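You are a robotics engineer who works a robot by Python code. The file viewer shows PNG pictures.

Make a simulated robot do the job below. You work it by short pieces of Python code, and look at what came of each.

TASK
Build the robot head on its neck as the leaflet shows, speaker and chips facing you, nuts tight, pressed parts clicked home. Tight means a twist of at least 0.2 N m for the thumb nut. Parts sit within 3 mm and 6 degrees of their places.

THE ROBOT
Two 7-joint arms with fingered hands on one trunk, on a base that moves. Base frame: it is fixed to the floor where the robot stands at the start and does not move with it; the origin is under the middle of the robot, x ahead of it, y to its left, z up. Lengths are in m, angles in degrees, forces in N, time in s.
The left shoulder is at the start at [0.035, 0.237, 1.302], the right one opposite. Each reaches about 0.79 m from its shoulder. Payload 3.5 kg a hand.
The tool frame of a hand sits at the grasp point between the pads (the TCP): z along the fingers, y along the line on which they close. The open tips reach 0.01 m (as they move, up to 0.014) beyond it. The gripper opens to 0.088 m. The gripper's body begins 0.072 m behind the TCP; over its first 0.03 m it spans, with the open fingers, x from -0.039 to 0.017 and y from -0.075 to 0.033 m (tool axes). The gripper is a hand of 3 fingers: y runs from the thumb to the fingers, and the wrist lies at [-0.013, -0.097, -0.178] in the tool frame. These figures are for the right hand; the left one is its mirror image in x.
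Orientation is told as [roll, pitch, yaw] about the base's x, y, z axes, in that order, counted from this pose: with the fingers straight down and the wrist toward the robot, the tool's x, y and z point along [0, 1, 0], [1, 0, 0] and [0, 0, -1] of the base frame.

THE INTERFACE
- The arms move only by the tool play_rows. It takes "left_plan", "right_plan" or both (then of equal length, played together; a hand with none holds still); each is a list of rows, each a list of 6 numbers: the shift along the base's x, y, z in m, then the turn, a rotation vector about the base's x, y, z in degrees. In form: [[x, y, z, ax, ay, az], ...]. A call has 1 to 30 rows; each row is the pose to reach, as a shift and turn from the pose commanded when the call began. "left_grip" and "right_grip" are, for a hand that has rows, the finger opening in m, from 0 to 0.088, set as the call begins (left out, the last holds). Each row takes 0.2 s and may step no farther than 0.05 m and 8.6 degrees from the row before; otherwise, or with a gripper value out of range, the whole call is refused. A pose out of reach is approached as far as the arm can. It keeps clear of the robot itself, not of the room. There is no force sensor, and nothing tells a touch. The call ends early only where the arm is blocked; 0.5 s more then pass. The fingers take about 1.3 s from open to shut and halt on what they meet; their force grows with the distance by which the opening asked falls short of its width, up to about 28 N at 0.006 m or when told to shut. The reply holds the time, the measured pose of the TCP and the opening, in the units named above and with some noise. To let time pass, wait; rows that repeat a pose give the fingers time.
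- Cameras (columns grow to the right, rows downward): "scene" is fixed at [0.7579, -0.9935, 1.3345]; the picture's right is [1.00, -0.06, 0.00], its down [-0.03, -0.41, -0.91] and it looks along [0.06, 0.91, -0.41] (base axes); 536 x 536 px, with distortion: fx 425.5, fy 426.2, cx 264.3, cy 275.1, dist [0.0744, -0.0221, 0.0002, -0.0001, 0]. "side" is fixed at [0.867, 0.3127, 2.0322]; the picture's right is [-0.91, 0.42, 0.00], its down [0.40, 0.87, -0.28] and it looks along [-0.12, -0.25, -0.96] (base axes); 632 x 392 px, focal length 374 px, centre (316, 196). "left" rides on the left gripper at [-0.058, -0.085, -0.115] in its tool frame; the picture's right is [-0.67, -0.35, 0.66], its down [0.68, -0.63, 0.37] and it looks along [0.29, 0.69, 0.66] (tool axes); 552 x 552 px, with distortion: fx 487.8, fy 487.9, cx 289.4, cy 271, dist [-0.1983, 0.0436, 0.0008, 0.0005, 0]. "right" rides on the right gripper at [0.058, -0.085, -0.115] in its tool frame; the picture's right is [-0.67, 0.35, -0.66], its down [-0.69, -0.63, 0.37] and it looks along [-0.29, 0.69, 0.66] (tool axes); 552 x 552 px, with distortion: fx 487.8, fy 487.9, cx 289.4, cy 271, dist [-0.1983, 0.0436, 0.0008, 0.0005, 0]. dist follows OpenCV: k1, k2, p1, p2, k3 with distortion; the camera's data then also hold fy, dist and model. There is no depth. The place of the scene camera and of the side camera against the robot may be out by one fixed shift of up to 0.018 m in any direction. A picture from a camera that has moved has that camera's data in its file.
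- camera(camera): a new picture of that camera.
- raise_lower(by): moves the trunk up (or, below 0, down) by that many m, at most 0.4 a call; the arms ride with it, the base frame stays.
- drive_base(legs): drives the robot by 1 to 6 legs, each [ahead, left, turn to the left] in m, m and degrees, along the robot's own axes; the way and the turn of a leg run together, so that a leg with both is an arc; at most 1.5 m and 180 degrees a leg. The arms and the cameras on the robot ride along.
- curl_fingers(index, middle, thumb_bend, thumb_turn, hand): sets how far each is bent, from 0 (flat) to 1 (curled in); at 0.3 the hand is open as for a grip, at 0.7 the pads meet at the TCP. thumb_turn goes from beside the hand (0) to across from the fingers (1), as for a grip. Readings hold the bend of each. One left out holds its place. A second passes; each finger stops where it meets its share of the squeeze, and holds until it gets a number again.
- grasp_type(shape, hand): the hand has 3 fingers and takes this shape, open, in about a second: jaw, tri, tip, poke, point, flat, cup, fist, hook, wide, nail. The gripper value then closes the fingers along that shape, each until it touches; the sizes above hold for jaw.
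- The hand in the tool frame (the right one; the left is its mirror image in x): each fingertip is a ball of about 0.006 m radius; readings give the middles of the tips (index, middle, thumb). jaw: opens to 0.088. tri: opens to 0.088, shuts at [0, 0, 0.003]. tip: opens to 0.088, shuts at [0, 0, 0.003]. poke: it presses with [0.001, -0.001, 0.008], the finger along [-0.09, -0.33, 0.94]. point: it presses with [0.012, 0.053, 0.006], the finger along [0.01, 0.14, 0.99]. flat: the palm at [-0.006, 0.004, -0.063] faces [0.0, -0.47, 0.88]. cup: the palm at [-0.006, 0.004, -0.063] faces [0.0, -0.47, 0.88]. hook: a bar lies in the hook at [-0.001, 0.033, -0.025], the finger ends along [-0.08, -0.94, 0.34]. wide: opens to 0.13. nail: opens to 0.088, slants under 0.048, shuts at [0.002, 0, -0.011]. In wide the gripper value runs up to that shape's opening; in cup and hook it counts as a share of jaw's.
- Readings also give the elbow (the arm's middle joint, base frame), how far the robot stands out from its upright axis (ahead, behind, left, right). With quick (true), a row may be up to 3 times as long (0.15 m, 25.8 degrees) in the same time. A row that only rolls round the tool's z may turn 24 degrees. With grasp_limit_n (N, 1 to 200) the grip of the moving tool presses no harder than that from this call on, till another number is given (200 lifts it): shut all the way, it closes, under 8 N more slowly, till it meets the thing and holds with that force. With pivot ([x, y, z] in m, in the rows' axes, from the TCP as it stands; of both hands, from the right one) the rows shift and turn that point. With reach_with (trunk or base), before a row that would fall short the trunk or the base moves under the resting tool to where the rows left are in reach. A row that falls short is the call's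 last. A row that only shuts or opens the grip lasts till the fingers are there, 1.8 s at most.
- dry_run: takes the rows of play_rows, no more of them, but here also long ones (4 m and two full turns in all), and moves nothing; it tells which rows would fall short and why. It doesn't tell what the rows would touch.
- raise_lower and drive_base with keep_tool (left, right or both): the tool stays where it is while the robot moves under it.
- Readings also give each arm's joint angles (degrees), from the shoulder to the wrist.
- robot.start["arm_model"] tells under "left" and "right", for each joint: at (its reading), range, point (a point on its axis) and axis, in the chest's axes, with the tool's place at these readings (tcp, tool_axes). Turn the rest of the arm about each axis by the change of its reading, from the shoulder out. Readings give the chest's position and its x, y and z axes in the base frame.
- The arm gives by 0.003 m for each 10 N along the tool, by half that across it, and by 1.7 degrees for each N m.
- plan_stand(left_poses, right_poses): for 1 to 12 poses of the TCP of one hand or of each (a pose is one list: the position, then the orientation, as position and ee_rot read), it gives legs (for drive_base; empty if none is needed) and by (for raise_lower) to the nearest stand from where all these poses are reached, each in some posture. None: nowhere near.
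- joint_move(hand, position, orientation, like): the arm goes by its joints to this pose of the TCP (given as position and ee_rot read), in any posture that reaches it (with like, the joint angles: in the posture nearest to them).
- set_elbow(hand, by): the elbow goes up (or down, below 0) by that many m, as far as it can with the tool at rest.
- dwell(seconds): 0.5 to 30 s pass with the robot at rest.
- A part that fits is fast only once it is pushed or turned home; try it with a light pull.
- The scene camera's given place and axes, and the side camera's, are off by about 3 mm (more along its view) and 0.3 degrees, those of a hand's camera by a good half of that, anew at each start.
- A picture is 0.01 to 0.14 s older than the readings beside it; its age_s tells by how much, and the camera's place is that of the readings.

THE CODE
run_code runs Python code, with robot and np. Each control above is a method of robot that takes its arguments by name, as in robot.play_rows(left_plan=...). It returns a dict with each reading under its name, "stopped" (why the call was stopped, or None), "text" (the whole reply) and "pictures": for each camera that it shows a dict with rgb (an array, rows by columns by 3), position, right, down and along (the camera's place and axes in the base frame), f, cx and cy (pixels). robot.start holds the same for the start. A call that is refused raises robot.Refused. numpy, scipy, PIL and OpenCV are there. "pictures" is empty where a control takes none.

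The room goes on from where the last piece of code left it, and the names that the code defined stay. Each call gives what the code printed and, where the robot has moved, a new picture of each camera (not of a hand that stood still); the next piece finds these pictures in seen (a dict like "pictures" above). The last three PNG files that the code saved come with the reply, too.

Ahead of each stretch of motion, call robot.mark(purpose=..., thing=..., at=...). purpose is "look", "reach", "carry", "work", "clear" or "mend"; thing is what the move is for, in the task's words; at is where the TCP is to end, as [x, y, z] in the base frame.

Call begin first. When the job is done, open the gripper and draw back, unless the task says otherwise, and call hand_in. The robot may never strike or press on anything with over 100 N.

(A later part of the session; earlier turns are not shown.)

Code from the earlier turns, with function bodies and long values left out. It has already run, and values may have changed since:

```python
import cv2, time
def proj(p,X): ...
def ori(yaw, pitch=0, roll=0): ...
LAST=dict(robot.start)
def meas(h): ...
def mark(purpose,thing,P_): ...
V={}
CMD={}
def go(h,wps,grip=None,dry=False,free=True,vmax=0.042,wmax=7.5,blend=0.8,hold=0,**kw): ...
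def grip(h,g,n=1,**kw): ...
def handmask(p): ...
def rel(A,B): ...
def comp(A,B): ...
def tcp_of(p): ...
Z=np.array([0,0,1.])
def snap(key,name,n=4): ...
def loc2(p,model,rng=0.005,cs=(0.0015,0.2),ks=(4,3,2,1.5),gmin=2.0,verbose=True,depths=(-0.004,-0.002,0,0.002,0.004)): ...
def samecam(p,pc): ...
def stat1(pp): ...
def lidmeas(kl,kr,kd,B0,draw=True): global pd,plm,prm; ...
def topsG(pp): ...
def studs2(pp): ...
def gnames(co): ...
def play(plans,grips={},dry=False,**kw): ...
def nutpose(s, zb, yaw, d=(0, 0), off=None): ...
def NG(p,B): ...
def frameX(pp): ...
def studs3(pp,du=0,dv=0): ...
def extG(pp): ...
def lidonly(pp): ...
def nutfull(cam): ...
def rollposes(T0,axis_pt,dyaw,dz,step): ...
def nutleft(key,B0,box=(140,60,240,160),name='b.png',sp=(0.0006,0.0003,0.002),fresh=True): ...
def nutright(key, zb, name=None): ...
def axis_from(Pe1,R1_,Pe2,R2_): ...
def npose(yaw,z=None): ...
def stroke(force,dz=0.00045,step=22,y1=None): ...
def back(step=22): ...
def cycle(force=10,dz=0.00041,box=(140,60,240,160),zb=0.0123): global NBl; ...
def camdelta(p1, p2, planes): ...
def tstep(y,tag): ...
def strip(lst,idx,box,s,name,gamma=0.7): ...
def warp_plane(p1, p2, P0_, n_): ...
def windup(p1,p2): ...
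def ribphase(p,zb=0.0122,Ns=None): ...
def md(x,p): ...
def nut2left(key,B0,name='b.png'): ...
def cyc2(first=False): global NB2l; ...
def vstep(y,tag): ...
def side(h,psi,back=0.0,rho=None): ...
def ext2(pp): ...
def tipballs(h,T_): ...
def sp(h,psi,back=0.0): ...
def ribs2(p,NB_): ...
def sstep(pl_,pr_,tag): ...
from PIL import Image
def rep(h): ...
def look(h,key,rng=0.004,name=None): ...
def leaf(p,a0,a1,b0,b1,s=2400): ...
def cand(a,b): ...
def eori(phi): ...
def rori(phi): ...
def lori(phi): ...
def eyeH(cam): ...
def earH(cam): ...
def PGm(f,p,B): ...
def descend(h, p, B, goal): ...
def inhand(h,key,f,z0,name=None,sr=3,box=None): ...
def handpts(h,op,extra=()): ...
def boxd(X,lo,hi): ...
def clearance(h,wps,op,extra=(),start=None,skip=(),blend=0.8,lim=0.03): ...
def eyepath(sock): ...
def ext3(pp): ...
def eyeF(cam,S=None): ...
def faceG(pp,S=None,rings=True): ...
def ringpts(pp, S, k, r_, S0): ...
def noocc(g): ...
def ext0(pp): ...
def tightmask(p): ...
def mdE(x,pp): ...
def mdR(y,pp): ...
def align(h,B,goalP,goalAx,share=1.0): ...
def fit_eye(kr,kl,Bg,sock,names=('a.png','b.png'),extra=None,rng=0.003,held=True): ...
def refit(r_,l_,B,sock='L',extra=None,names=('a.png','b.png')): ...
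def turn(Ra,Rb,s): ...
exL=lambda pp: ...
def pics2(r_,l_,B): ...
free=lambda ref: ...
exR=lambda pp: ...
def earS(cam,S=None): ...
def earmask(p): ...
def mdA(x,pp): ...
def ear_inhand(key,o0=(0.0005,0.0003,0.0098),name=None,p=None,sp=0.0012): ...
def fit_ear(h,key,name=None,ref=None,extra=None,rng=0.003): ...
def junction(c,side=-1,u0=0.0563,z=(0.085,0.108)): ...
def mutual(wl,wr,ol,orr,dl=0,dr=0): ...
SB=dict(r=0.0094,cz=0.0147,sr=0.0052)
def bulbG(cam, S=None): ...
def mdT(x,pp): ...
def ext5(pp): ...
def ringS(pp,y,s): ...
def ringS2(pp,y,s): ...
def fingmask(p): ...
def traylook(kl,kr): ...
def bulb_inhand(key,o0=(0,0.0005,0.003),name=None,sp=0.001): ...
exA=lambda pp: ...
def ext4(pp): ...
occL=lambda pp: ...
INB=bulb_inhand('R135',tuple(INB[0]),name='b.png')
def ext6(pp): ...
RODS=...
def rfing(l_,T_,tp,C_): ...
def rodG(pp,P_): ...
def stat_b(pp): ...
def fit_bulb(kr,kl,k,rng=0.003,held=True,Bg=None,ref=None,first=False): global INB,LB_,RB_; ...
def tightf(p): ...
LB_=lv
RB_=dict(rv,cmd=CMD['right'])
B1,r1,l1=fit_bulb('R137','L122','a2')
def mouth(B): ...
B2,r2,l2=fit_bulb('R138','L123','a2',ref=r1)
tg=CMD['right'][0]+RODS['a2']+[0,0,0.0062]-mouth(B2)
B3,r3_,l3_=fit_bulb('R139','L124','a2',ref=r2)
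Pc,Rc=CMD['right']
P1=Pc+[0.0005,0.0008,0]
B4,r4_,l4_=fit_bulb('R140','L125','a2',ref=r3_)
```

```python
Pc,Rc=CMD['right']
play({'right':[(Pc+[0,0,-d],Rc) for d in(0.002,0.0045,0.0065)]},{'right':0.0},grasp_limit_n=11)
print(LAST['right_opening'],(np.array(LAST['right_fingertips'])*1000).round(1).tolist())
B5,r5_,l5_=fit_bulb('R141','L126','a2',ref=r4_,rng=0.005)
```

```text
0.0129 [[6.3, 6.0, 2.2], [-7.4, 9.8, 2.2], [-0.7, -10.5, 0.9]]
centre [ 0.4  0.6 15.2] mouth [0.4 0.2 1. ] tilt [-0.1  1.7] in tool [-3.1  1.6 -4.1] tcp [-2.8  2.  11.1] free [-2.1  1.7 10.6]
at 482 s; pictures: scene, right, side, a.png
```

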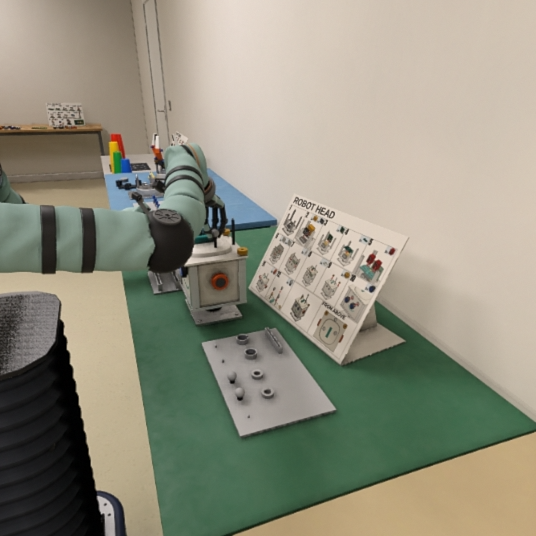

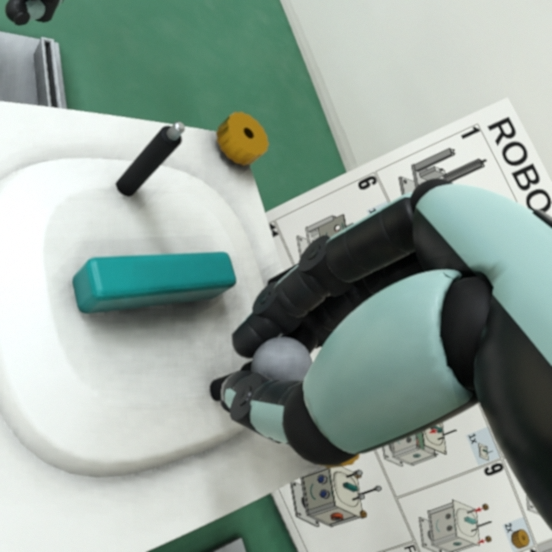

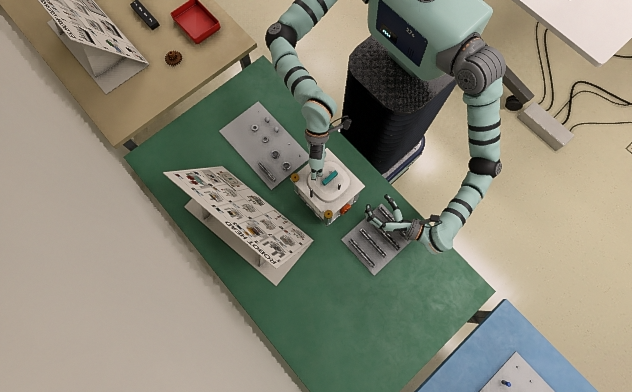

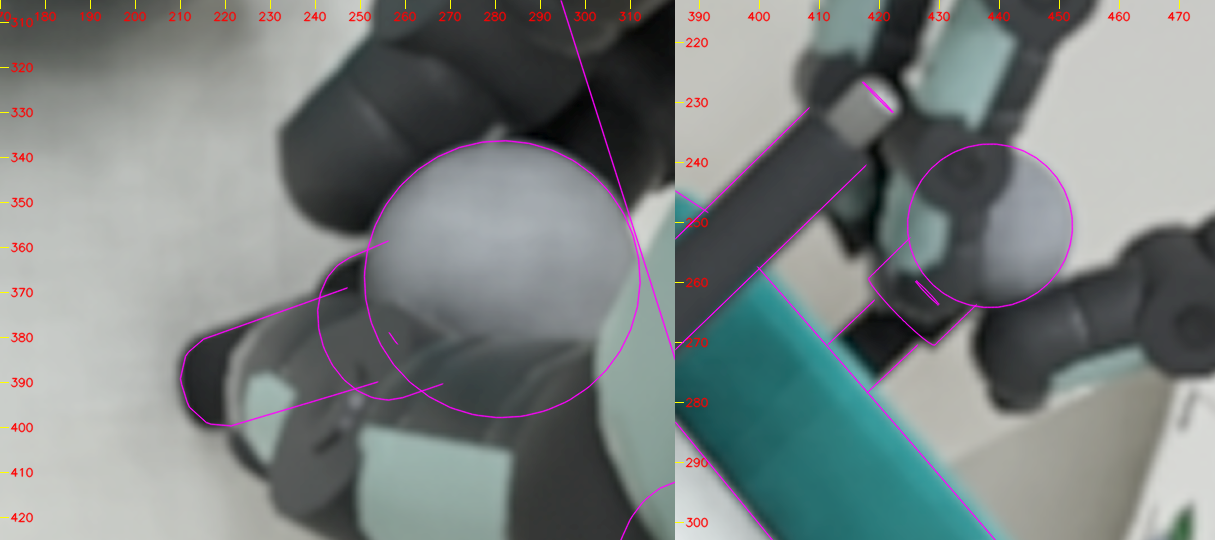

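```python
def upview(p,k,half=0.016,zr=(-0.008,0.030),s=22000):
    d=RODS[k]-p['position']; d[2]=0; d/=np.linalg.norm(d); e=np.cross(d,Z)
    A,B_=np.meshgrid(np.arange(-half,half,1/s),np.arange(zr[1],zr[0],-1/s)); X=RODS[k]+A.reshape(-1,1)*e+B_.reshape(-1,1)*Z
    q=proj(p,X).astype(np.float32)-0.5; im=cv2.remap(p['rgb'].astype(np.uint8),q[:,0].reshape(A.shape),q[:,1].reshape(A.shape),cv2.INTER_CUBIC)
    im=(255*(im/255.)**0.6).astype(np.uint8)
    for z in range(int(zr[0]*1000),int(zr[1]*1000)+1,2):
        y=int((zr[1]-z/1000)*s); cv2.line(im,(0,y),(12,y),(255,0,0),1); cv2.putText(im,str(z),(14,y+4),0,0.35,(255,0,0))
    return im
Image.fromarray(np.hstack([upview(q,'a2',0.014,s=16000) for q in(l3_,l4_,l5_)])).save('a.png')
```

```text
at 482 s; pictures: a.png
```

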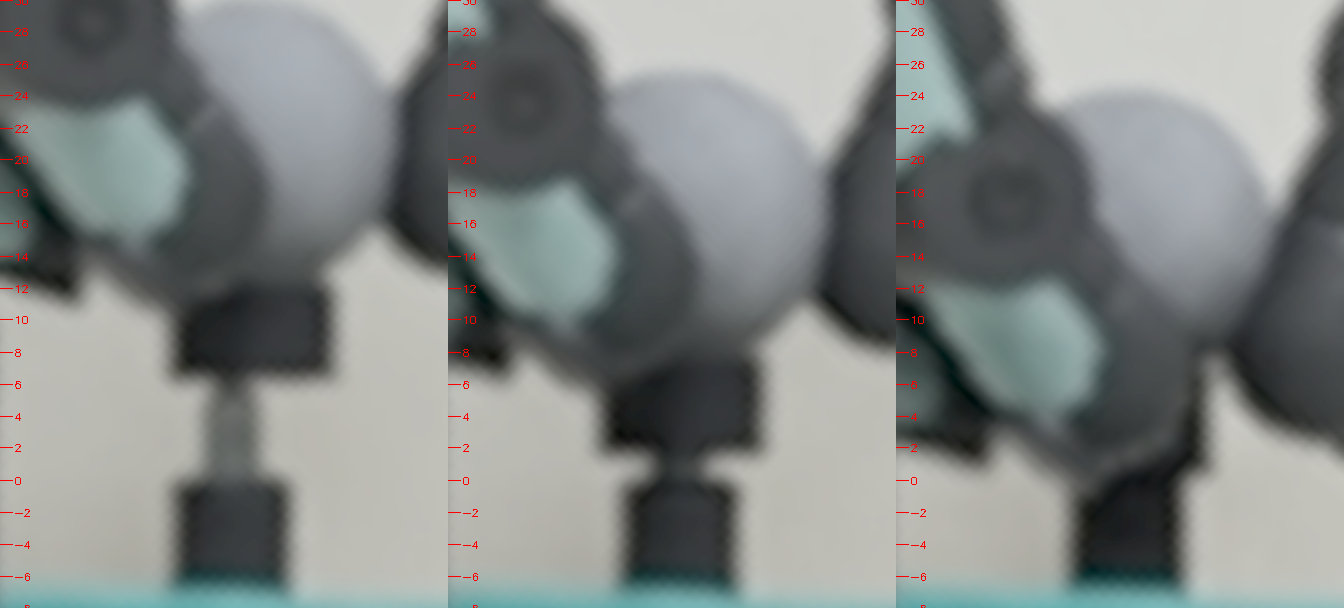

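```python
import inspect
pr=snap('R142','right',8); pl=snap('L127','left',8); ps=snap('S_b1','scene',4)
rep('right'); print(pr['tips'], meas('right'))
Image.fromarray(np.hstack([pr['rgb'],pl['rgb']]).astype(np.uint8)).save('a.png')
Image.fromarray(upview(pl,'a2')).save('b.png')
Image.fromarray(ps['rgb'].astype(np.uint8)).resize((1072,1072),Image.LANCZOS).save('c.png')
print(INB, RB_['cmd'])
```

```text
right 481.8 [40.1  0.  -0.1] open 0.0129 [[6.3, 6.0, 2.2], [-0.7, -10.5, 0.9]]
[[ 0.0063  0.006   0.0022]
 [-0.0074  0.0098  0.0022]
 [-0.0007 -0.0105  0.0009]] (array([ 0.6582, -0.2285,  1.0022]), array([[-0.6441,  0.7649,  0.0011],
       [ 0.7649,  0.6441, -0.0013],
       [-0.0017, -0.    , -1.    ]]))
(array([-0.0031,  0.0016, -0.0041]), array([[ 0.9998, -0.0012,  0.0182],
       [-0.0013, -1.    ,  0.0071],
       [ 0.0181, -0.0071, -0.9998]])) (array([ 0.6587, -0.2268,  1.0024]), array([[-0.6428,  0.766 ,  0.    ],
       [ 0.766 ,  0.6428,  0.    ],
       [ 0.    ,  0.    , -1.    ]]))
at 482 s; pictures: a.png, b.png, c.png
```

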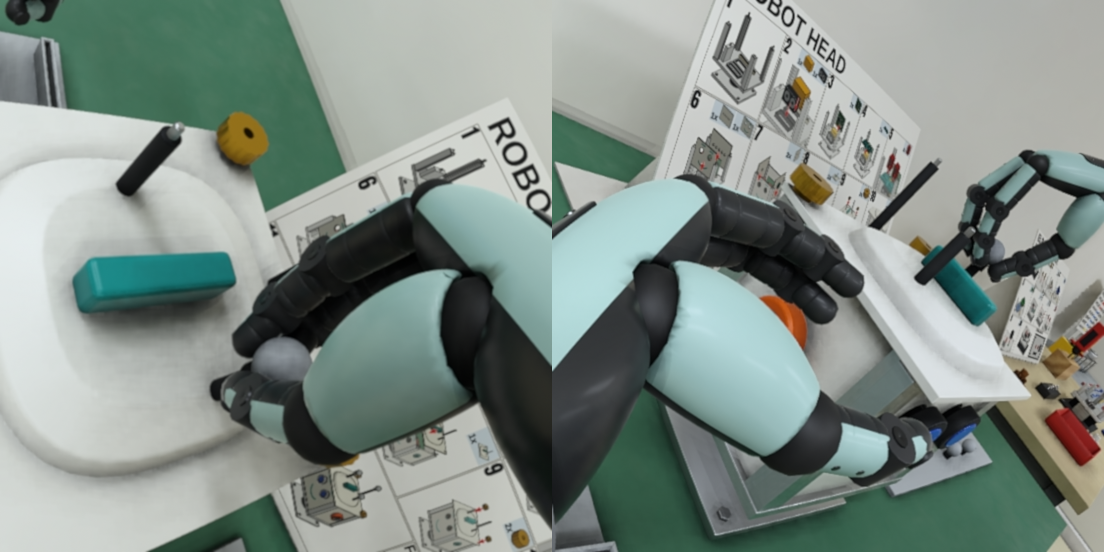

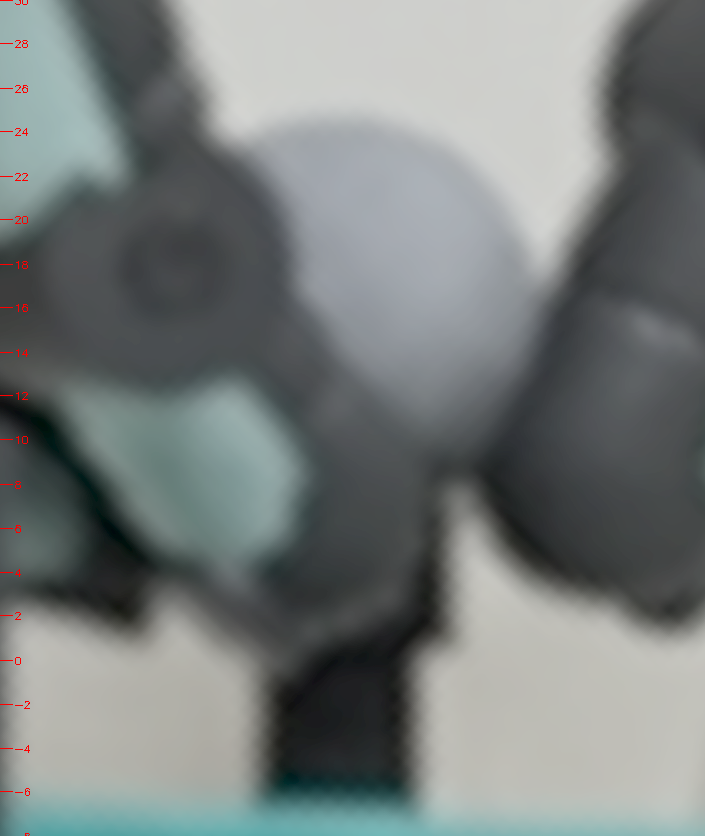

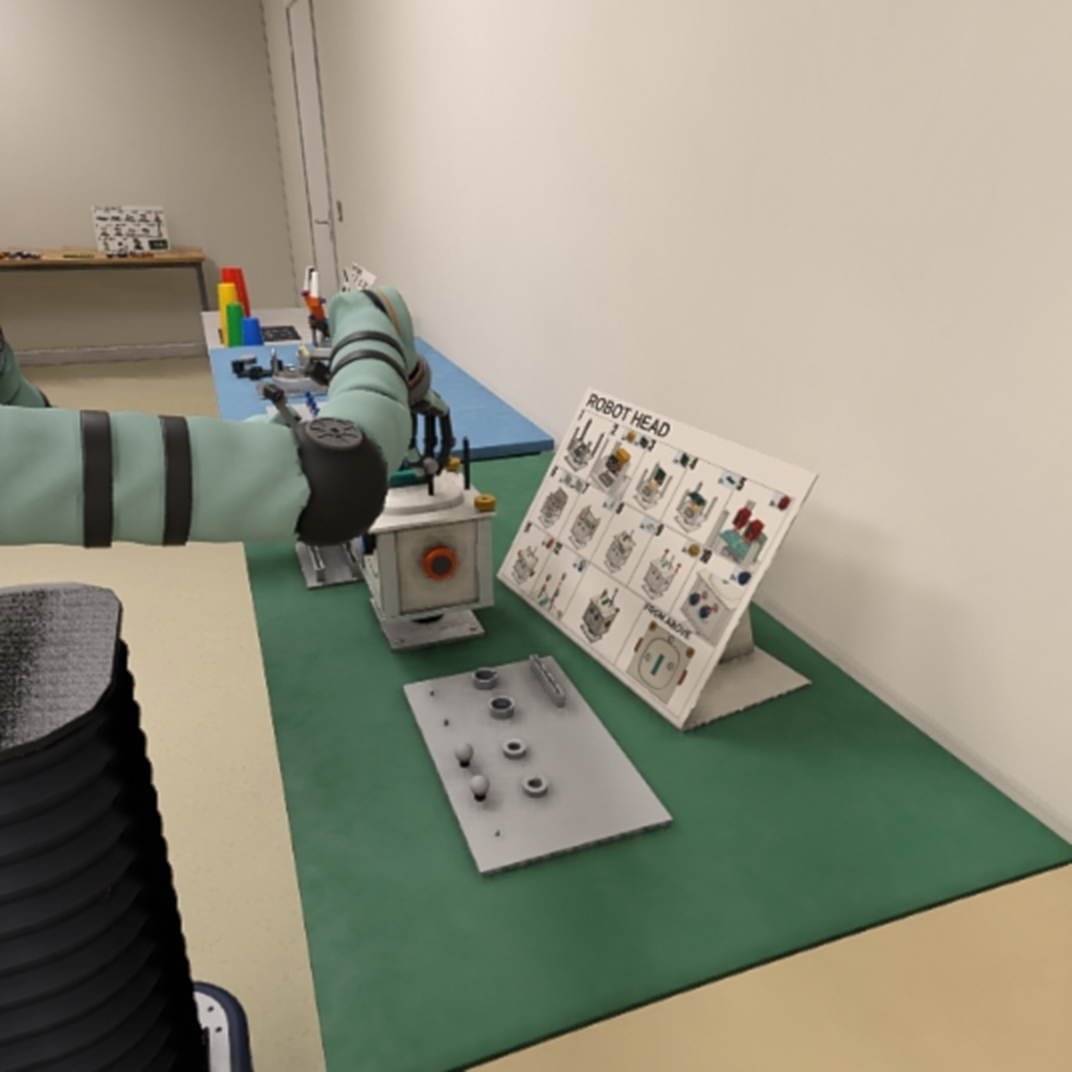

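```python
B3=comp(tcp_of(RB_),INB); print((B3[0]-RODS['a2'])*1000)
T_=tcp_of(RB_)
# free-running target: ball at tool (-0.5,0.5,8)
Pm,Rm=meas('right')
o=rel(T_,B3)[0]; d=T_[1]@(o-np.array([-0.0005,0.0005,0.008])); print(d*1000)
P1=Pm+d
mark('mend','bulb',P1)
grip('right',0.030,grasp_limit_n=11)
print(meas('right')[0]-Pm)
go('right',[(P1,ori(40),0.006)],free=False)
B3,r_,l_=fit_bulb('R143','L128','a2',rng=0.004,held=False,Bg=B3)
Image.fromarray(upview(l_,'a2')).save('b.png'); rep('right')
```

```text
[ 0.3892  0.6477 15.1683]
[ 2.5658 -1.2032 12.1043]
right open 0.0289 at [ 0.6593 -0.2279  1.0016] ypr [39.9  0.1  0. ] tips [[0.0062, 0.0198, 0.0032], [-0.0074, 0.0204, 0.0037], [0.0003, -0.0212, 0.0032]] t 483.2
[ 0.0011  0.0006 -0.0006]
right 4 rows; at [ 0.6605 -0.2311  1.015 ] ypr [39.9  0.1  0. ] err mm [-0.3 -1.3  0.7] open 0.0287 t 484.2
centre [-0.   0.2 15.2] mouth [-0.2  0.1  1. ] tilt [0.8 0.7] in tool [0.3 1.2 7.1] tcp [-0.8 -0.7 22.3] free 
right 484.2 [39.9  0.1  0. ] open 0.0287 [[6.2, 19.8, 3.2], [0.3, -21.2, 3.2]]
at 484 s; pictures: scene, right, side, a.png, b.png
```

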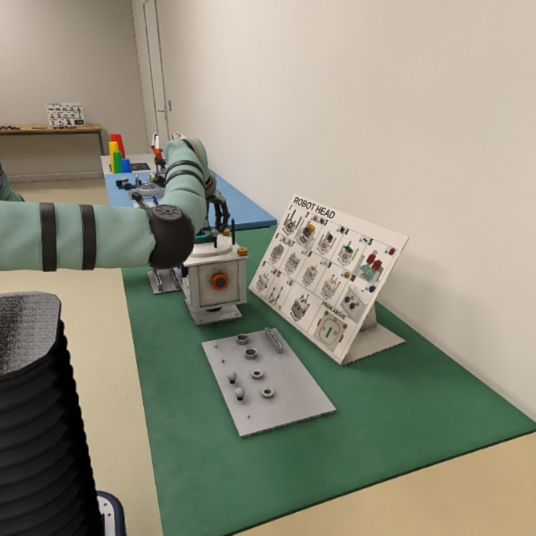

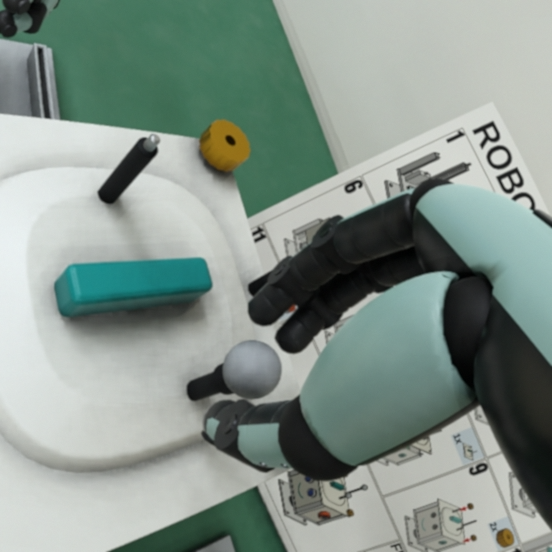

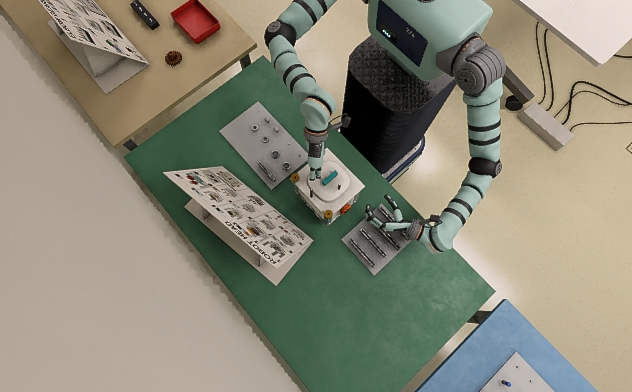

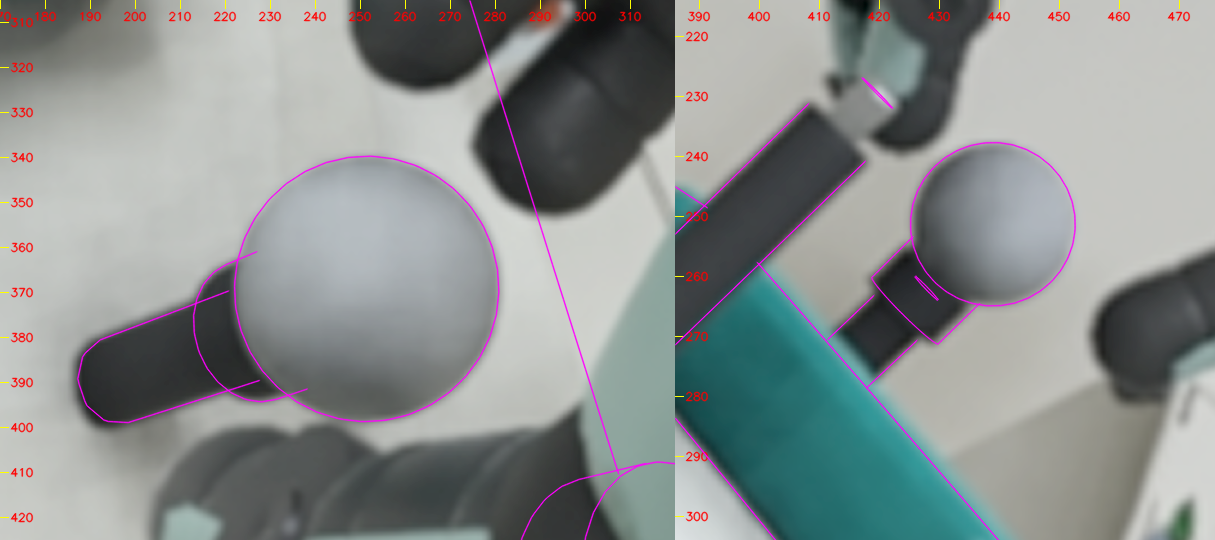

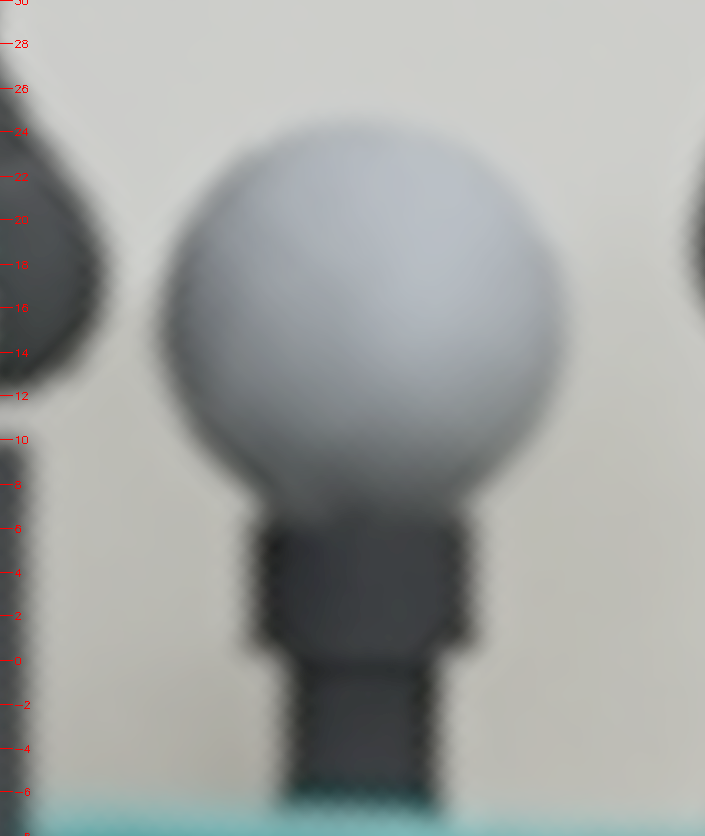

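```python
Lfree1=l_; Rref=r_
P0=CMD['right'][0].copy()
mark('work','bulb',P0-[0,0,0.004])
grip('right',0.0,grasp_limit_n=16)
go('right',[(P0-[0,0,0.004],ori(40),0.002)],free=False,hold=1)
INB=rel(tcp_of(r_),B3); INB=(INB[0]+np.array([0,0,-0.001]),INB[1])
B3p,r_,l_=fit_bulb('R144','L129','a2',rng=0.004,held=True,ref=Rref)
Image.fromarray(np.hstack([upview(Lfree1,'a2'),upview(l_,'a2')])).save('b.png'); rep('right')
```

```text
right open 0.0129 at [ 0.6607 -0.2311  1.015 ] ypr [39.9  0.1  0. ] tips [[0.0071, 0.0108, 0.0036], [-0.0077, 0.0108, 0.0033], [-0.0001, -0.0122, 0.0026]] t 485.5
right 5 rows; at [ 0.6619 -0.2315  1.0139] ypr [39.9  0.   0. ] err mm [ 1.1 -1.8  3.6] open 0.0107 t 486.9
centre [ 0.1  0.4 15.2] mouth [0.  0.2 1.1] tilt [0.3 0.7] in tool [1.1 1.2 7. ] tcp [-0.1 -1.2 22.2] free [-0.8 -0.7 18.3]
right 486.9 [39.9  0.   0. ] open 0.0107 [[8.5, 10.2, 2.9], [1.1, -11.2, 1.7]]
at 487 s; pictures: scene, right, side, a.png, b.png
```

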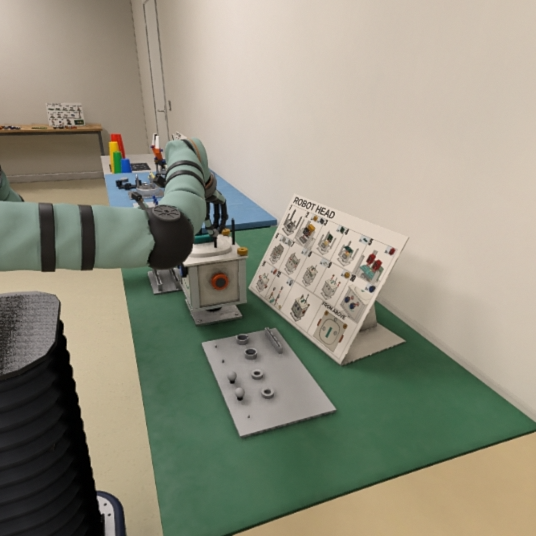

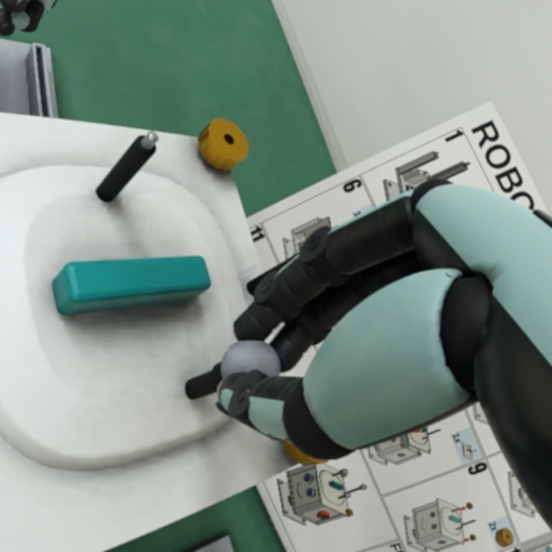

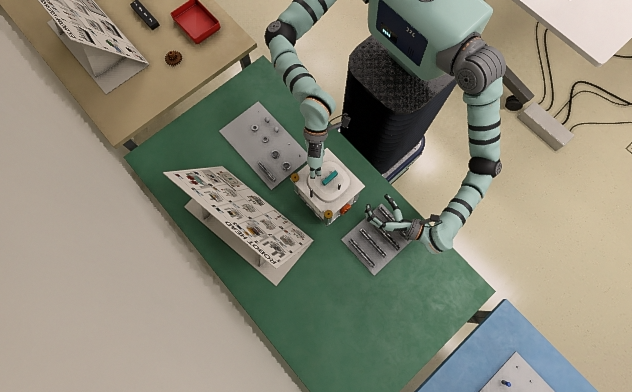

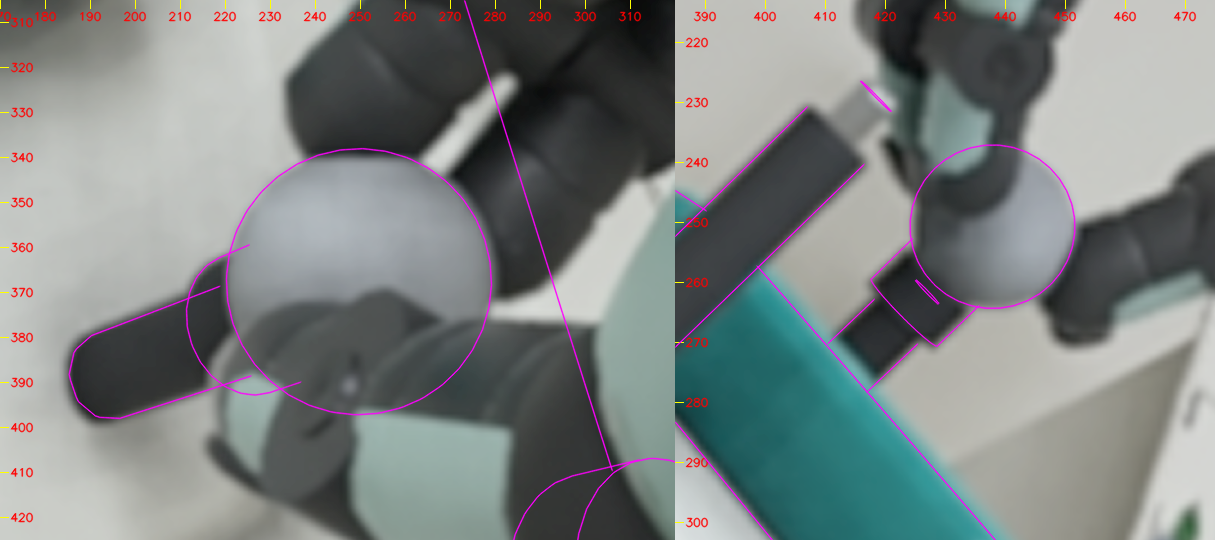

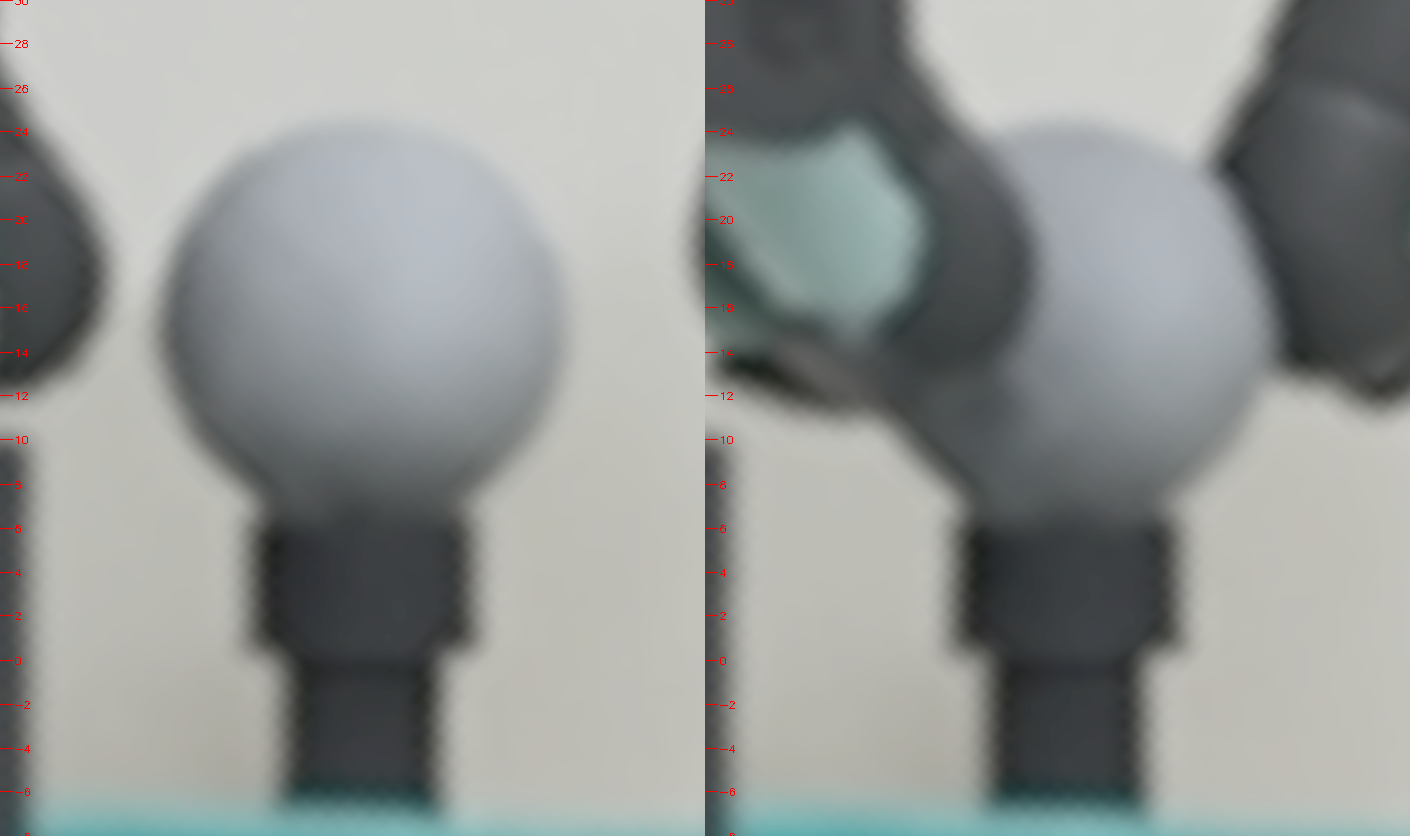

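```python
Lpress1=l_
mark('work','bulb',P0+[0,0,0.0015])
go('right',[(P0+[0,0,0.0016],ori(40),0.003)],free=False,hold=1)
B3q,r_,l_=fit_bulb('R145','L130','a2',rng=0.004,held=True,ref=Rref)
Image.fromarray(np.hstack([upview(Lpress1,'a2'),upview(l_,'a2')])).save('b.png'); rep('right')
print(l_['position'], l_['position']-RODS['a2'])
```

```text
right 5 rows; at [ 0.6615 -0.2313  1.0152] ypr [39.9  0.1  0. ] err mm [ 0.8 -1.6 -0.7] open 0.0102 t 488.0
centre [ 0.1  0.4 15.2] mouth [-0.   0.2  1. ] tilt [0.5 0.8] in tool [1.1 1.2 8.2] tcp [-0.1 -1.2 23.3] free [-0.8 -0.7 23.9]
right 488.0 [39.9  0.1  0. ] open 0.0102 [[6.4, 10.6, 2.9], [1.1, -11.2, 1.7]]
[0.522  0.0859 1.0231] [-0.1395  0.3168  0.0312]
at 488 s; pictures: scene, side, a.png, b.png
```

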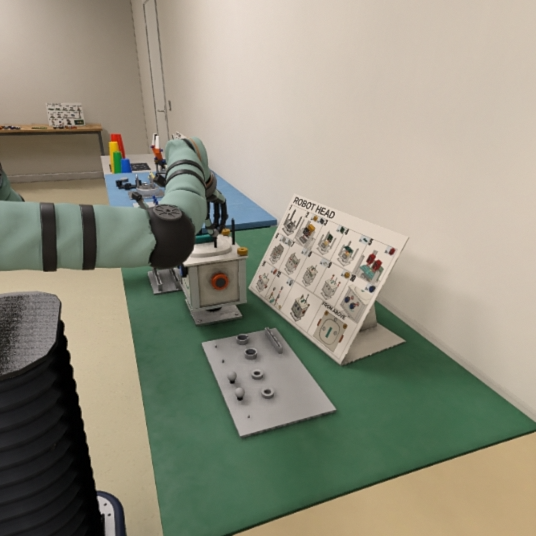

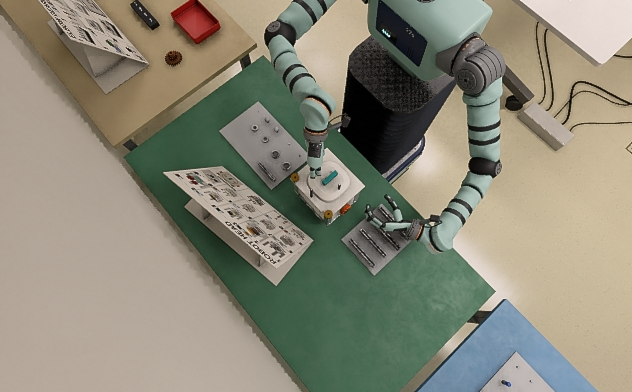

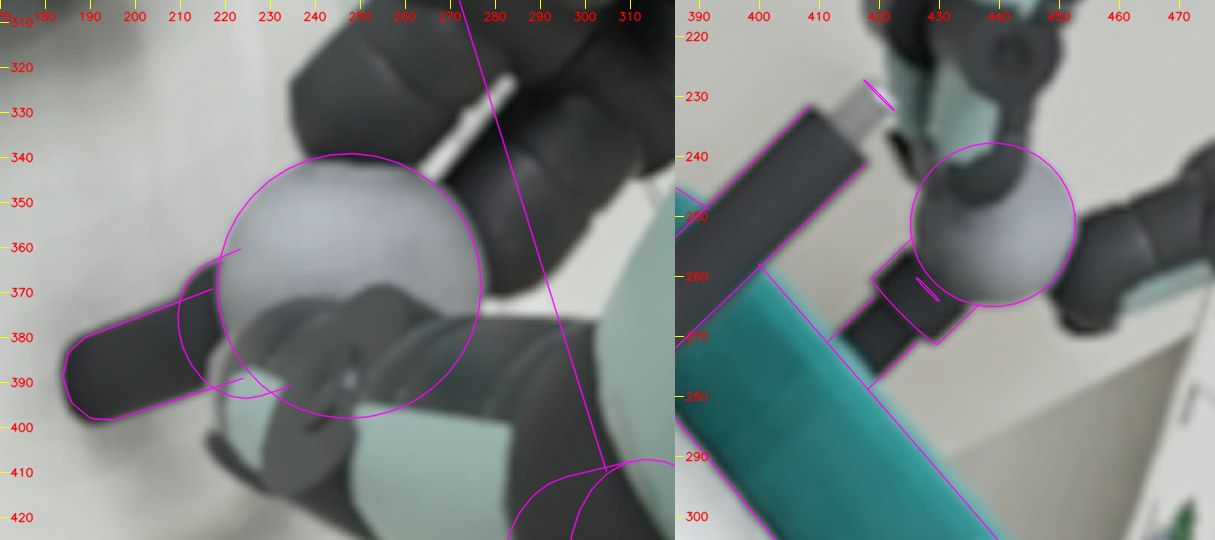

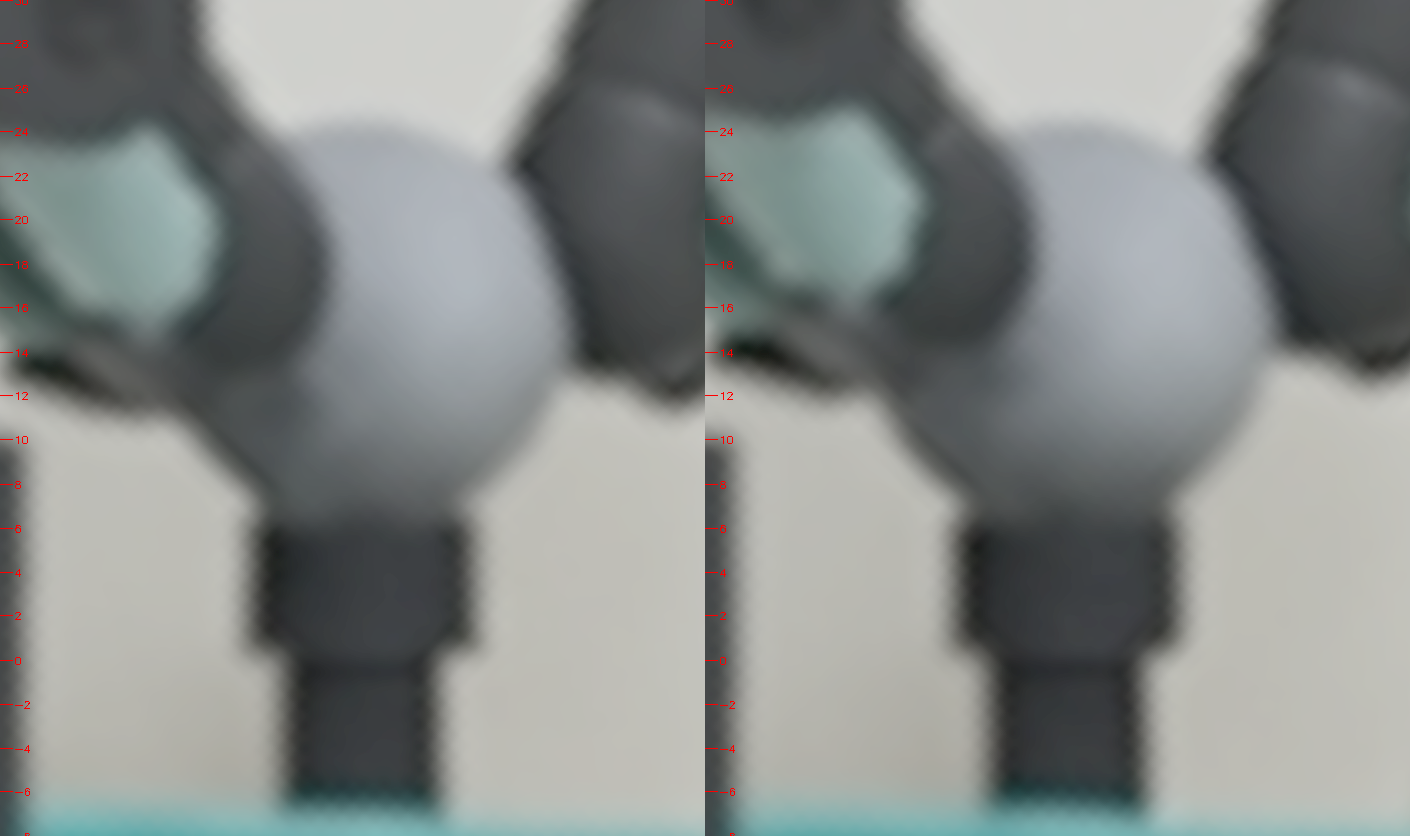

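```python
ims=[]
keys=[k for k in V if k.startswith('L') and k[1:].isdigit() and 119<=int(k[1:])<=130]
print([(k,np.round(V[k]['cmd'][0],3).tolist()) for k in keys])
LOC={}
for k in keys:
    if np.allclose(V[k]['cmd'][0],CMD['left'][0],atol=1e-4):
        p=samecam(V[k],LB_); p['hm']=handmask(p)
        try:
            p=loc2(p,lambda pp:ext6(pp),0.003,verbose=False)
        except Exception as e: print(k,e)
        LOC[k]=p
        im=upview(p,'a2',half=0.009,zr=(-0.006,0.014),s=20000); cv2.putText(im,k,(200,20),0,0.6,(255,0,0)); ims.append(im)
n=len(ims); print(n)
while len(ims)%4: ims.append(np.zeros_like(ims[0]))
Image.fromarray(np.vstack([np.hstack(ims[i:i+4]) for i in range(0,len(ims),4)])).save('a.png')
```

```text
[('L119', [0.656, -0.098, 0.905]), ('L120', [0.656, -0.097, 0.905]), ('L121', [0.585, -0.045, 0.965]), ('L122', [0.585, -0.045, 0.965]), ('L123', [0.585, -0.045, 0.965]), ('L124', [0.585, -0.045, 0.965]), ('L125', [0.585, -0.045, 0.965]), ('L126', [0.585, -0.045, 0.965]), ('L127', [0.585, -0.045, 0.965]), ('L128', [0.585, -0.045, 0.965]), ('L129', [0.585, -0.045, 0.965]), ('L130', [0.585, -0.045, 0.965])]
10
at 488 s; pictures: a.png
```

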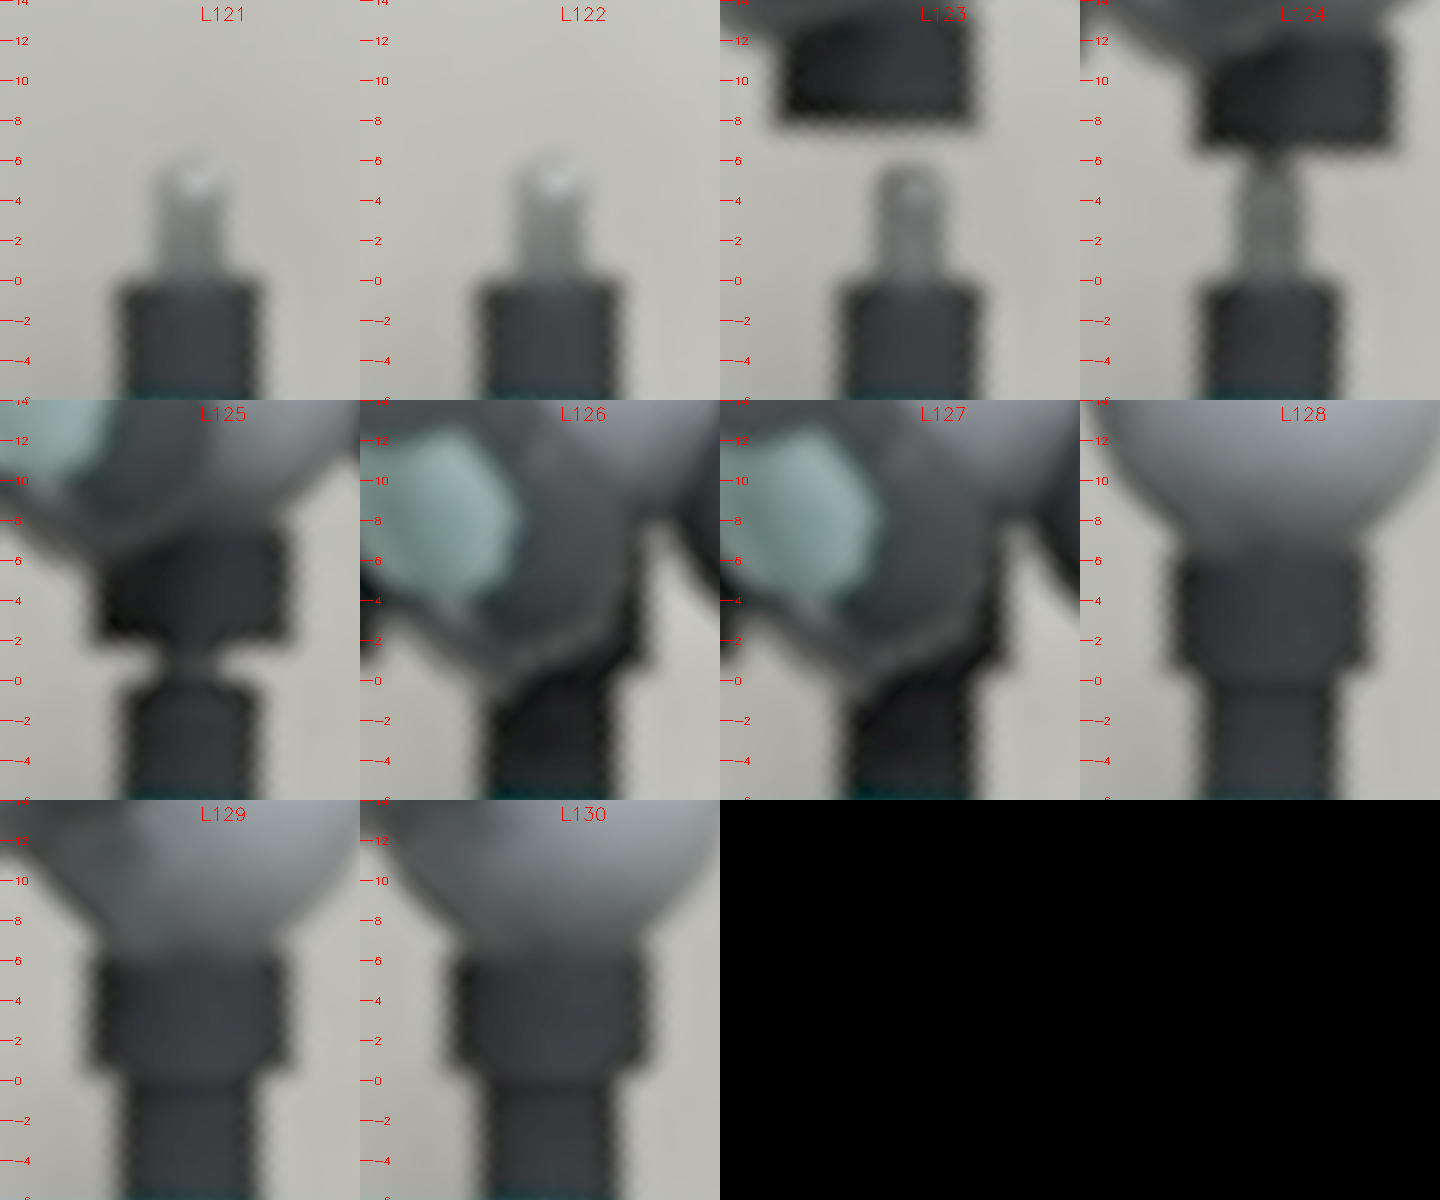

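```python
SBc=0.0150
mark('work','bulb',P0+[0,0,0.0045])
go('right',[(P0+[0,0,0.0042],ori(40),0.0013)],free=False,grip=0.0,grasp_limit_n=4)
INB=(INB[0]+np.array([0,0,0.002]),INB[1])
B3q,r_,l_=fit_bulb('R146','L131','a2',rng=0.004,held=True,ref=Rref)
Image.fromarray(np.hstack([upview(Lpress1,'a2'),upview(l_,'a2')])).save('b.png'); rep('right')
```

```text
right 4 rows; at [ 0.6616 -0.2315  1.0175] ypr [40.1  0.   0.1] err mm [ 0.8 -1.8 -1. ] open 0.0099 t 489.3
centre [-0.   0.3 15.2] mouth [-0.1  0.1  1. ] tilt [0.1 0.6] in tool [ 1.3  0.7 11.4] tcp [ 0.3 -1.  26.6] free [-0.8 -0.7 26.5]
right 489.3 [40.1  0.   0.1] open 0.0099 [[6.4, 10.6, 2.9], [2.0, -10.5, 1.7]]
at 489 s; pictures: scene, right, side, a.png, b.png
```

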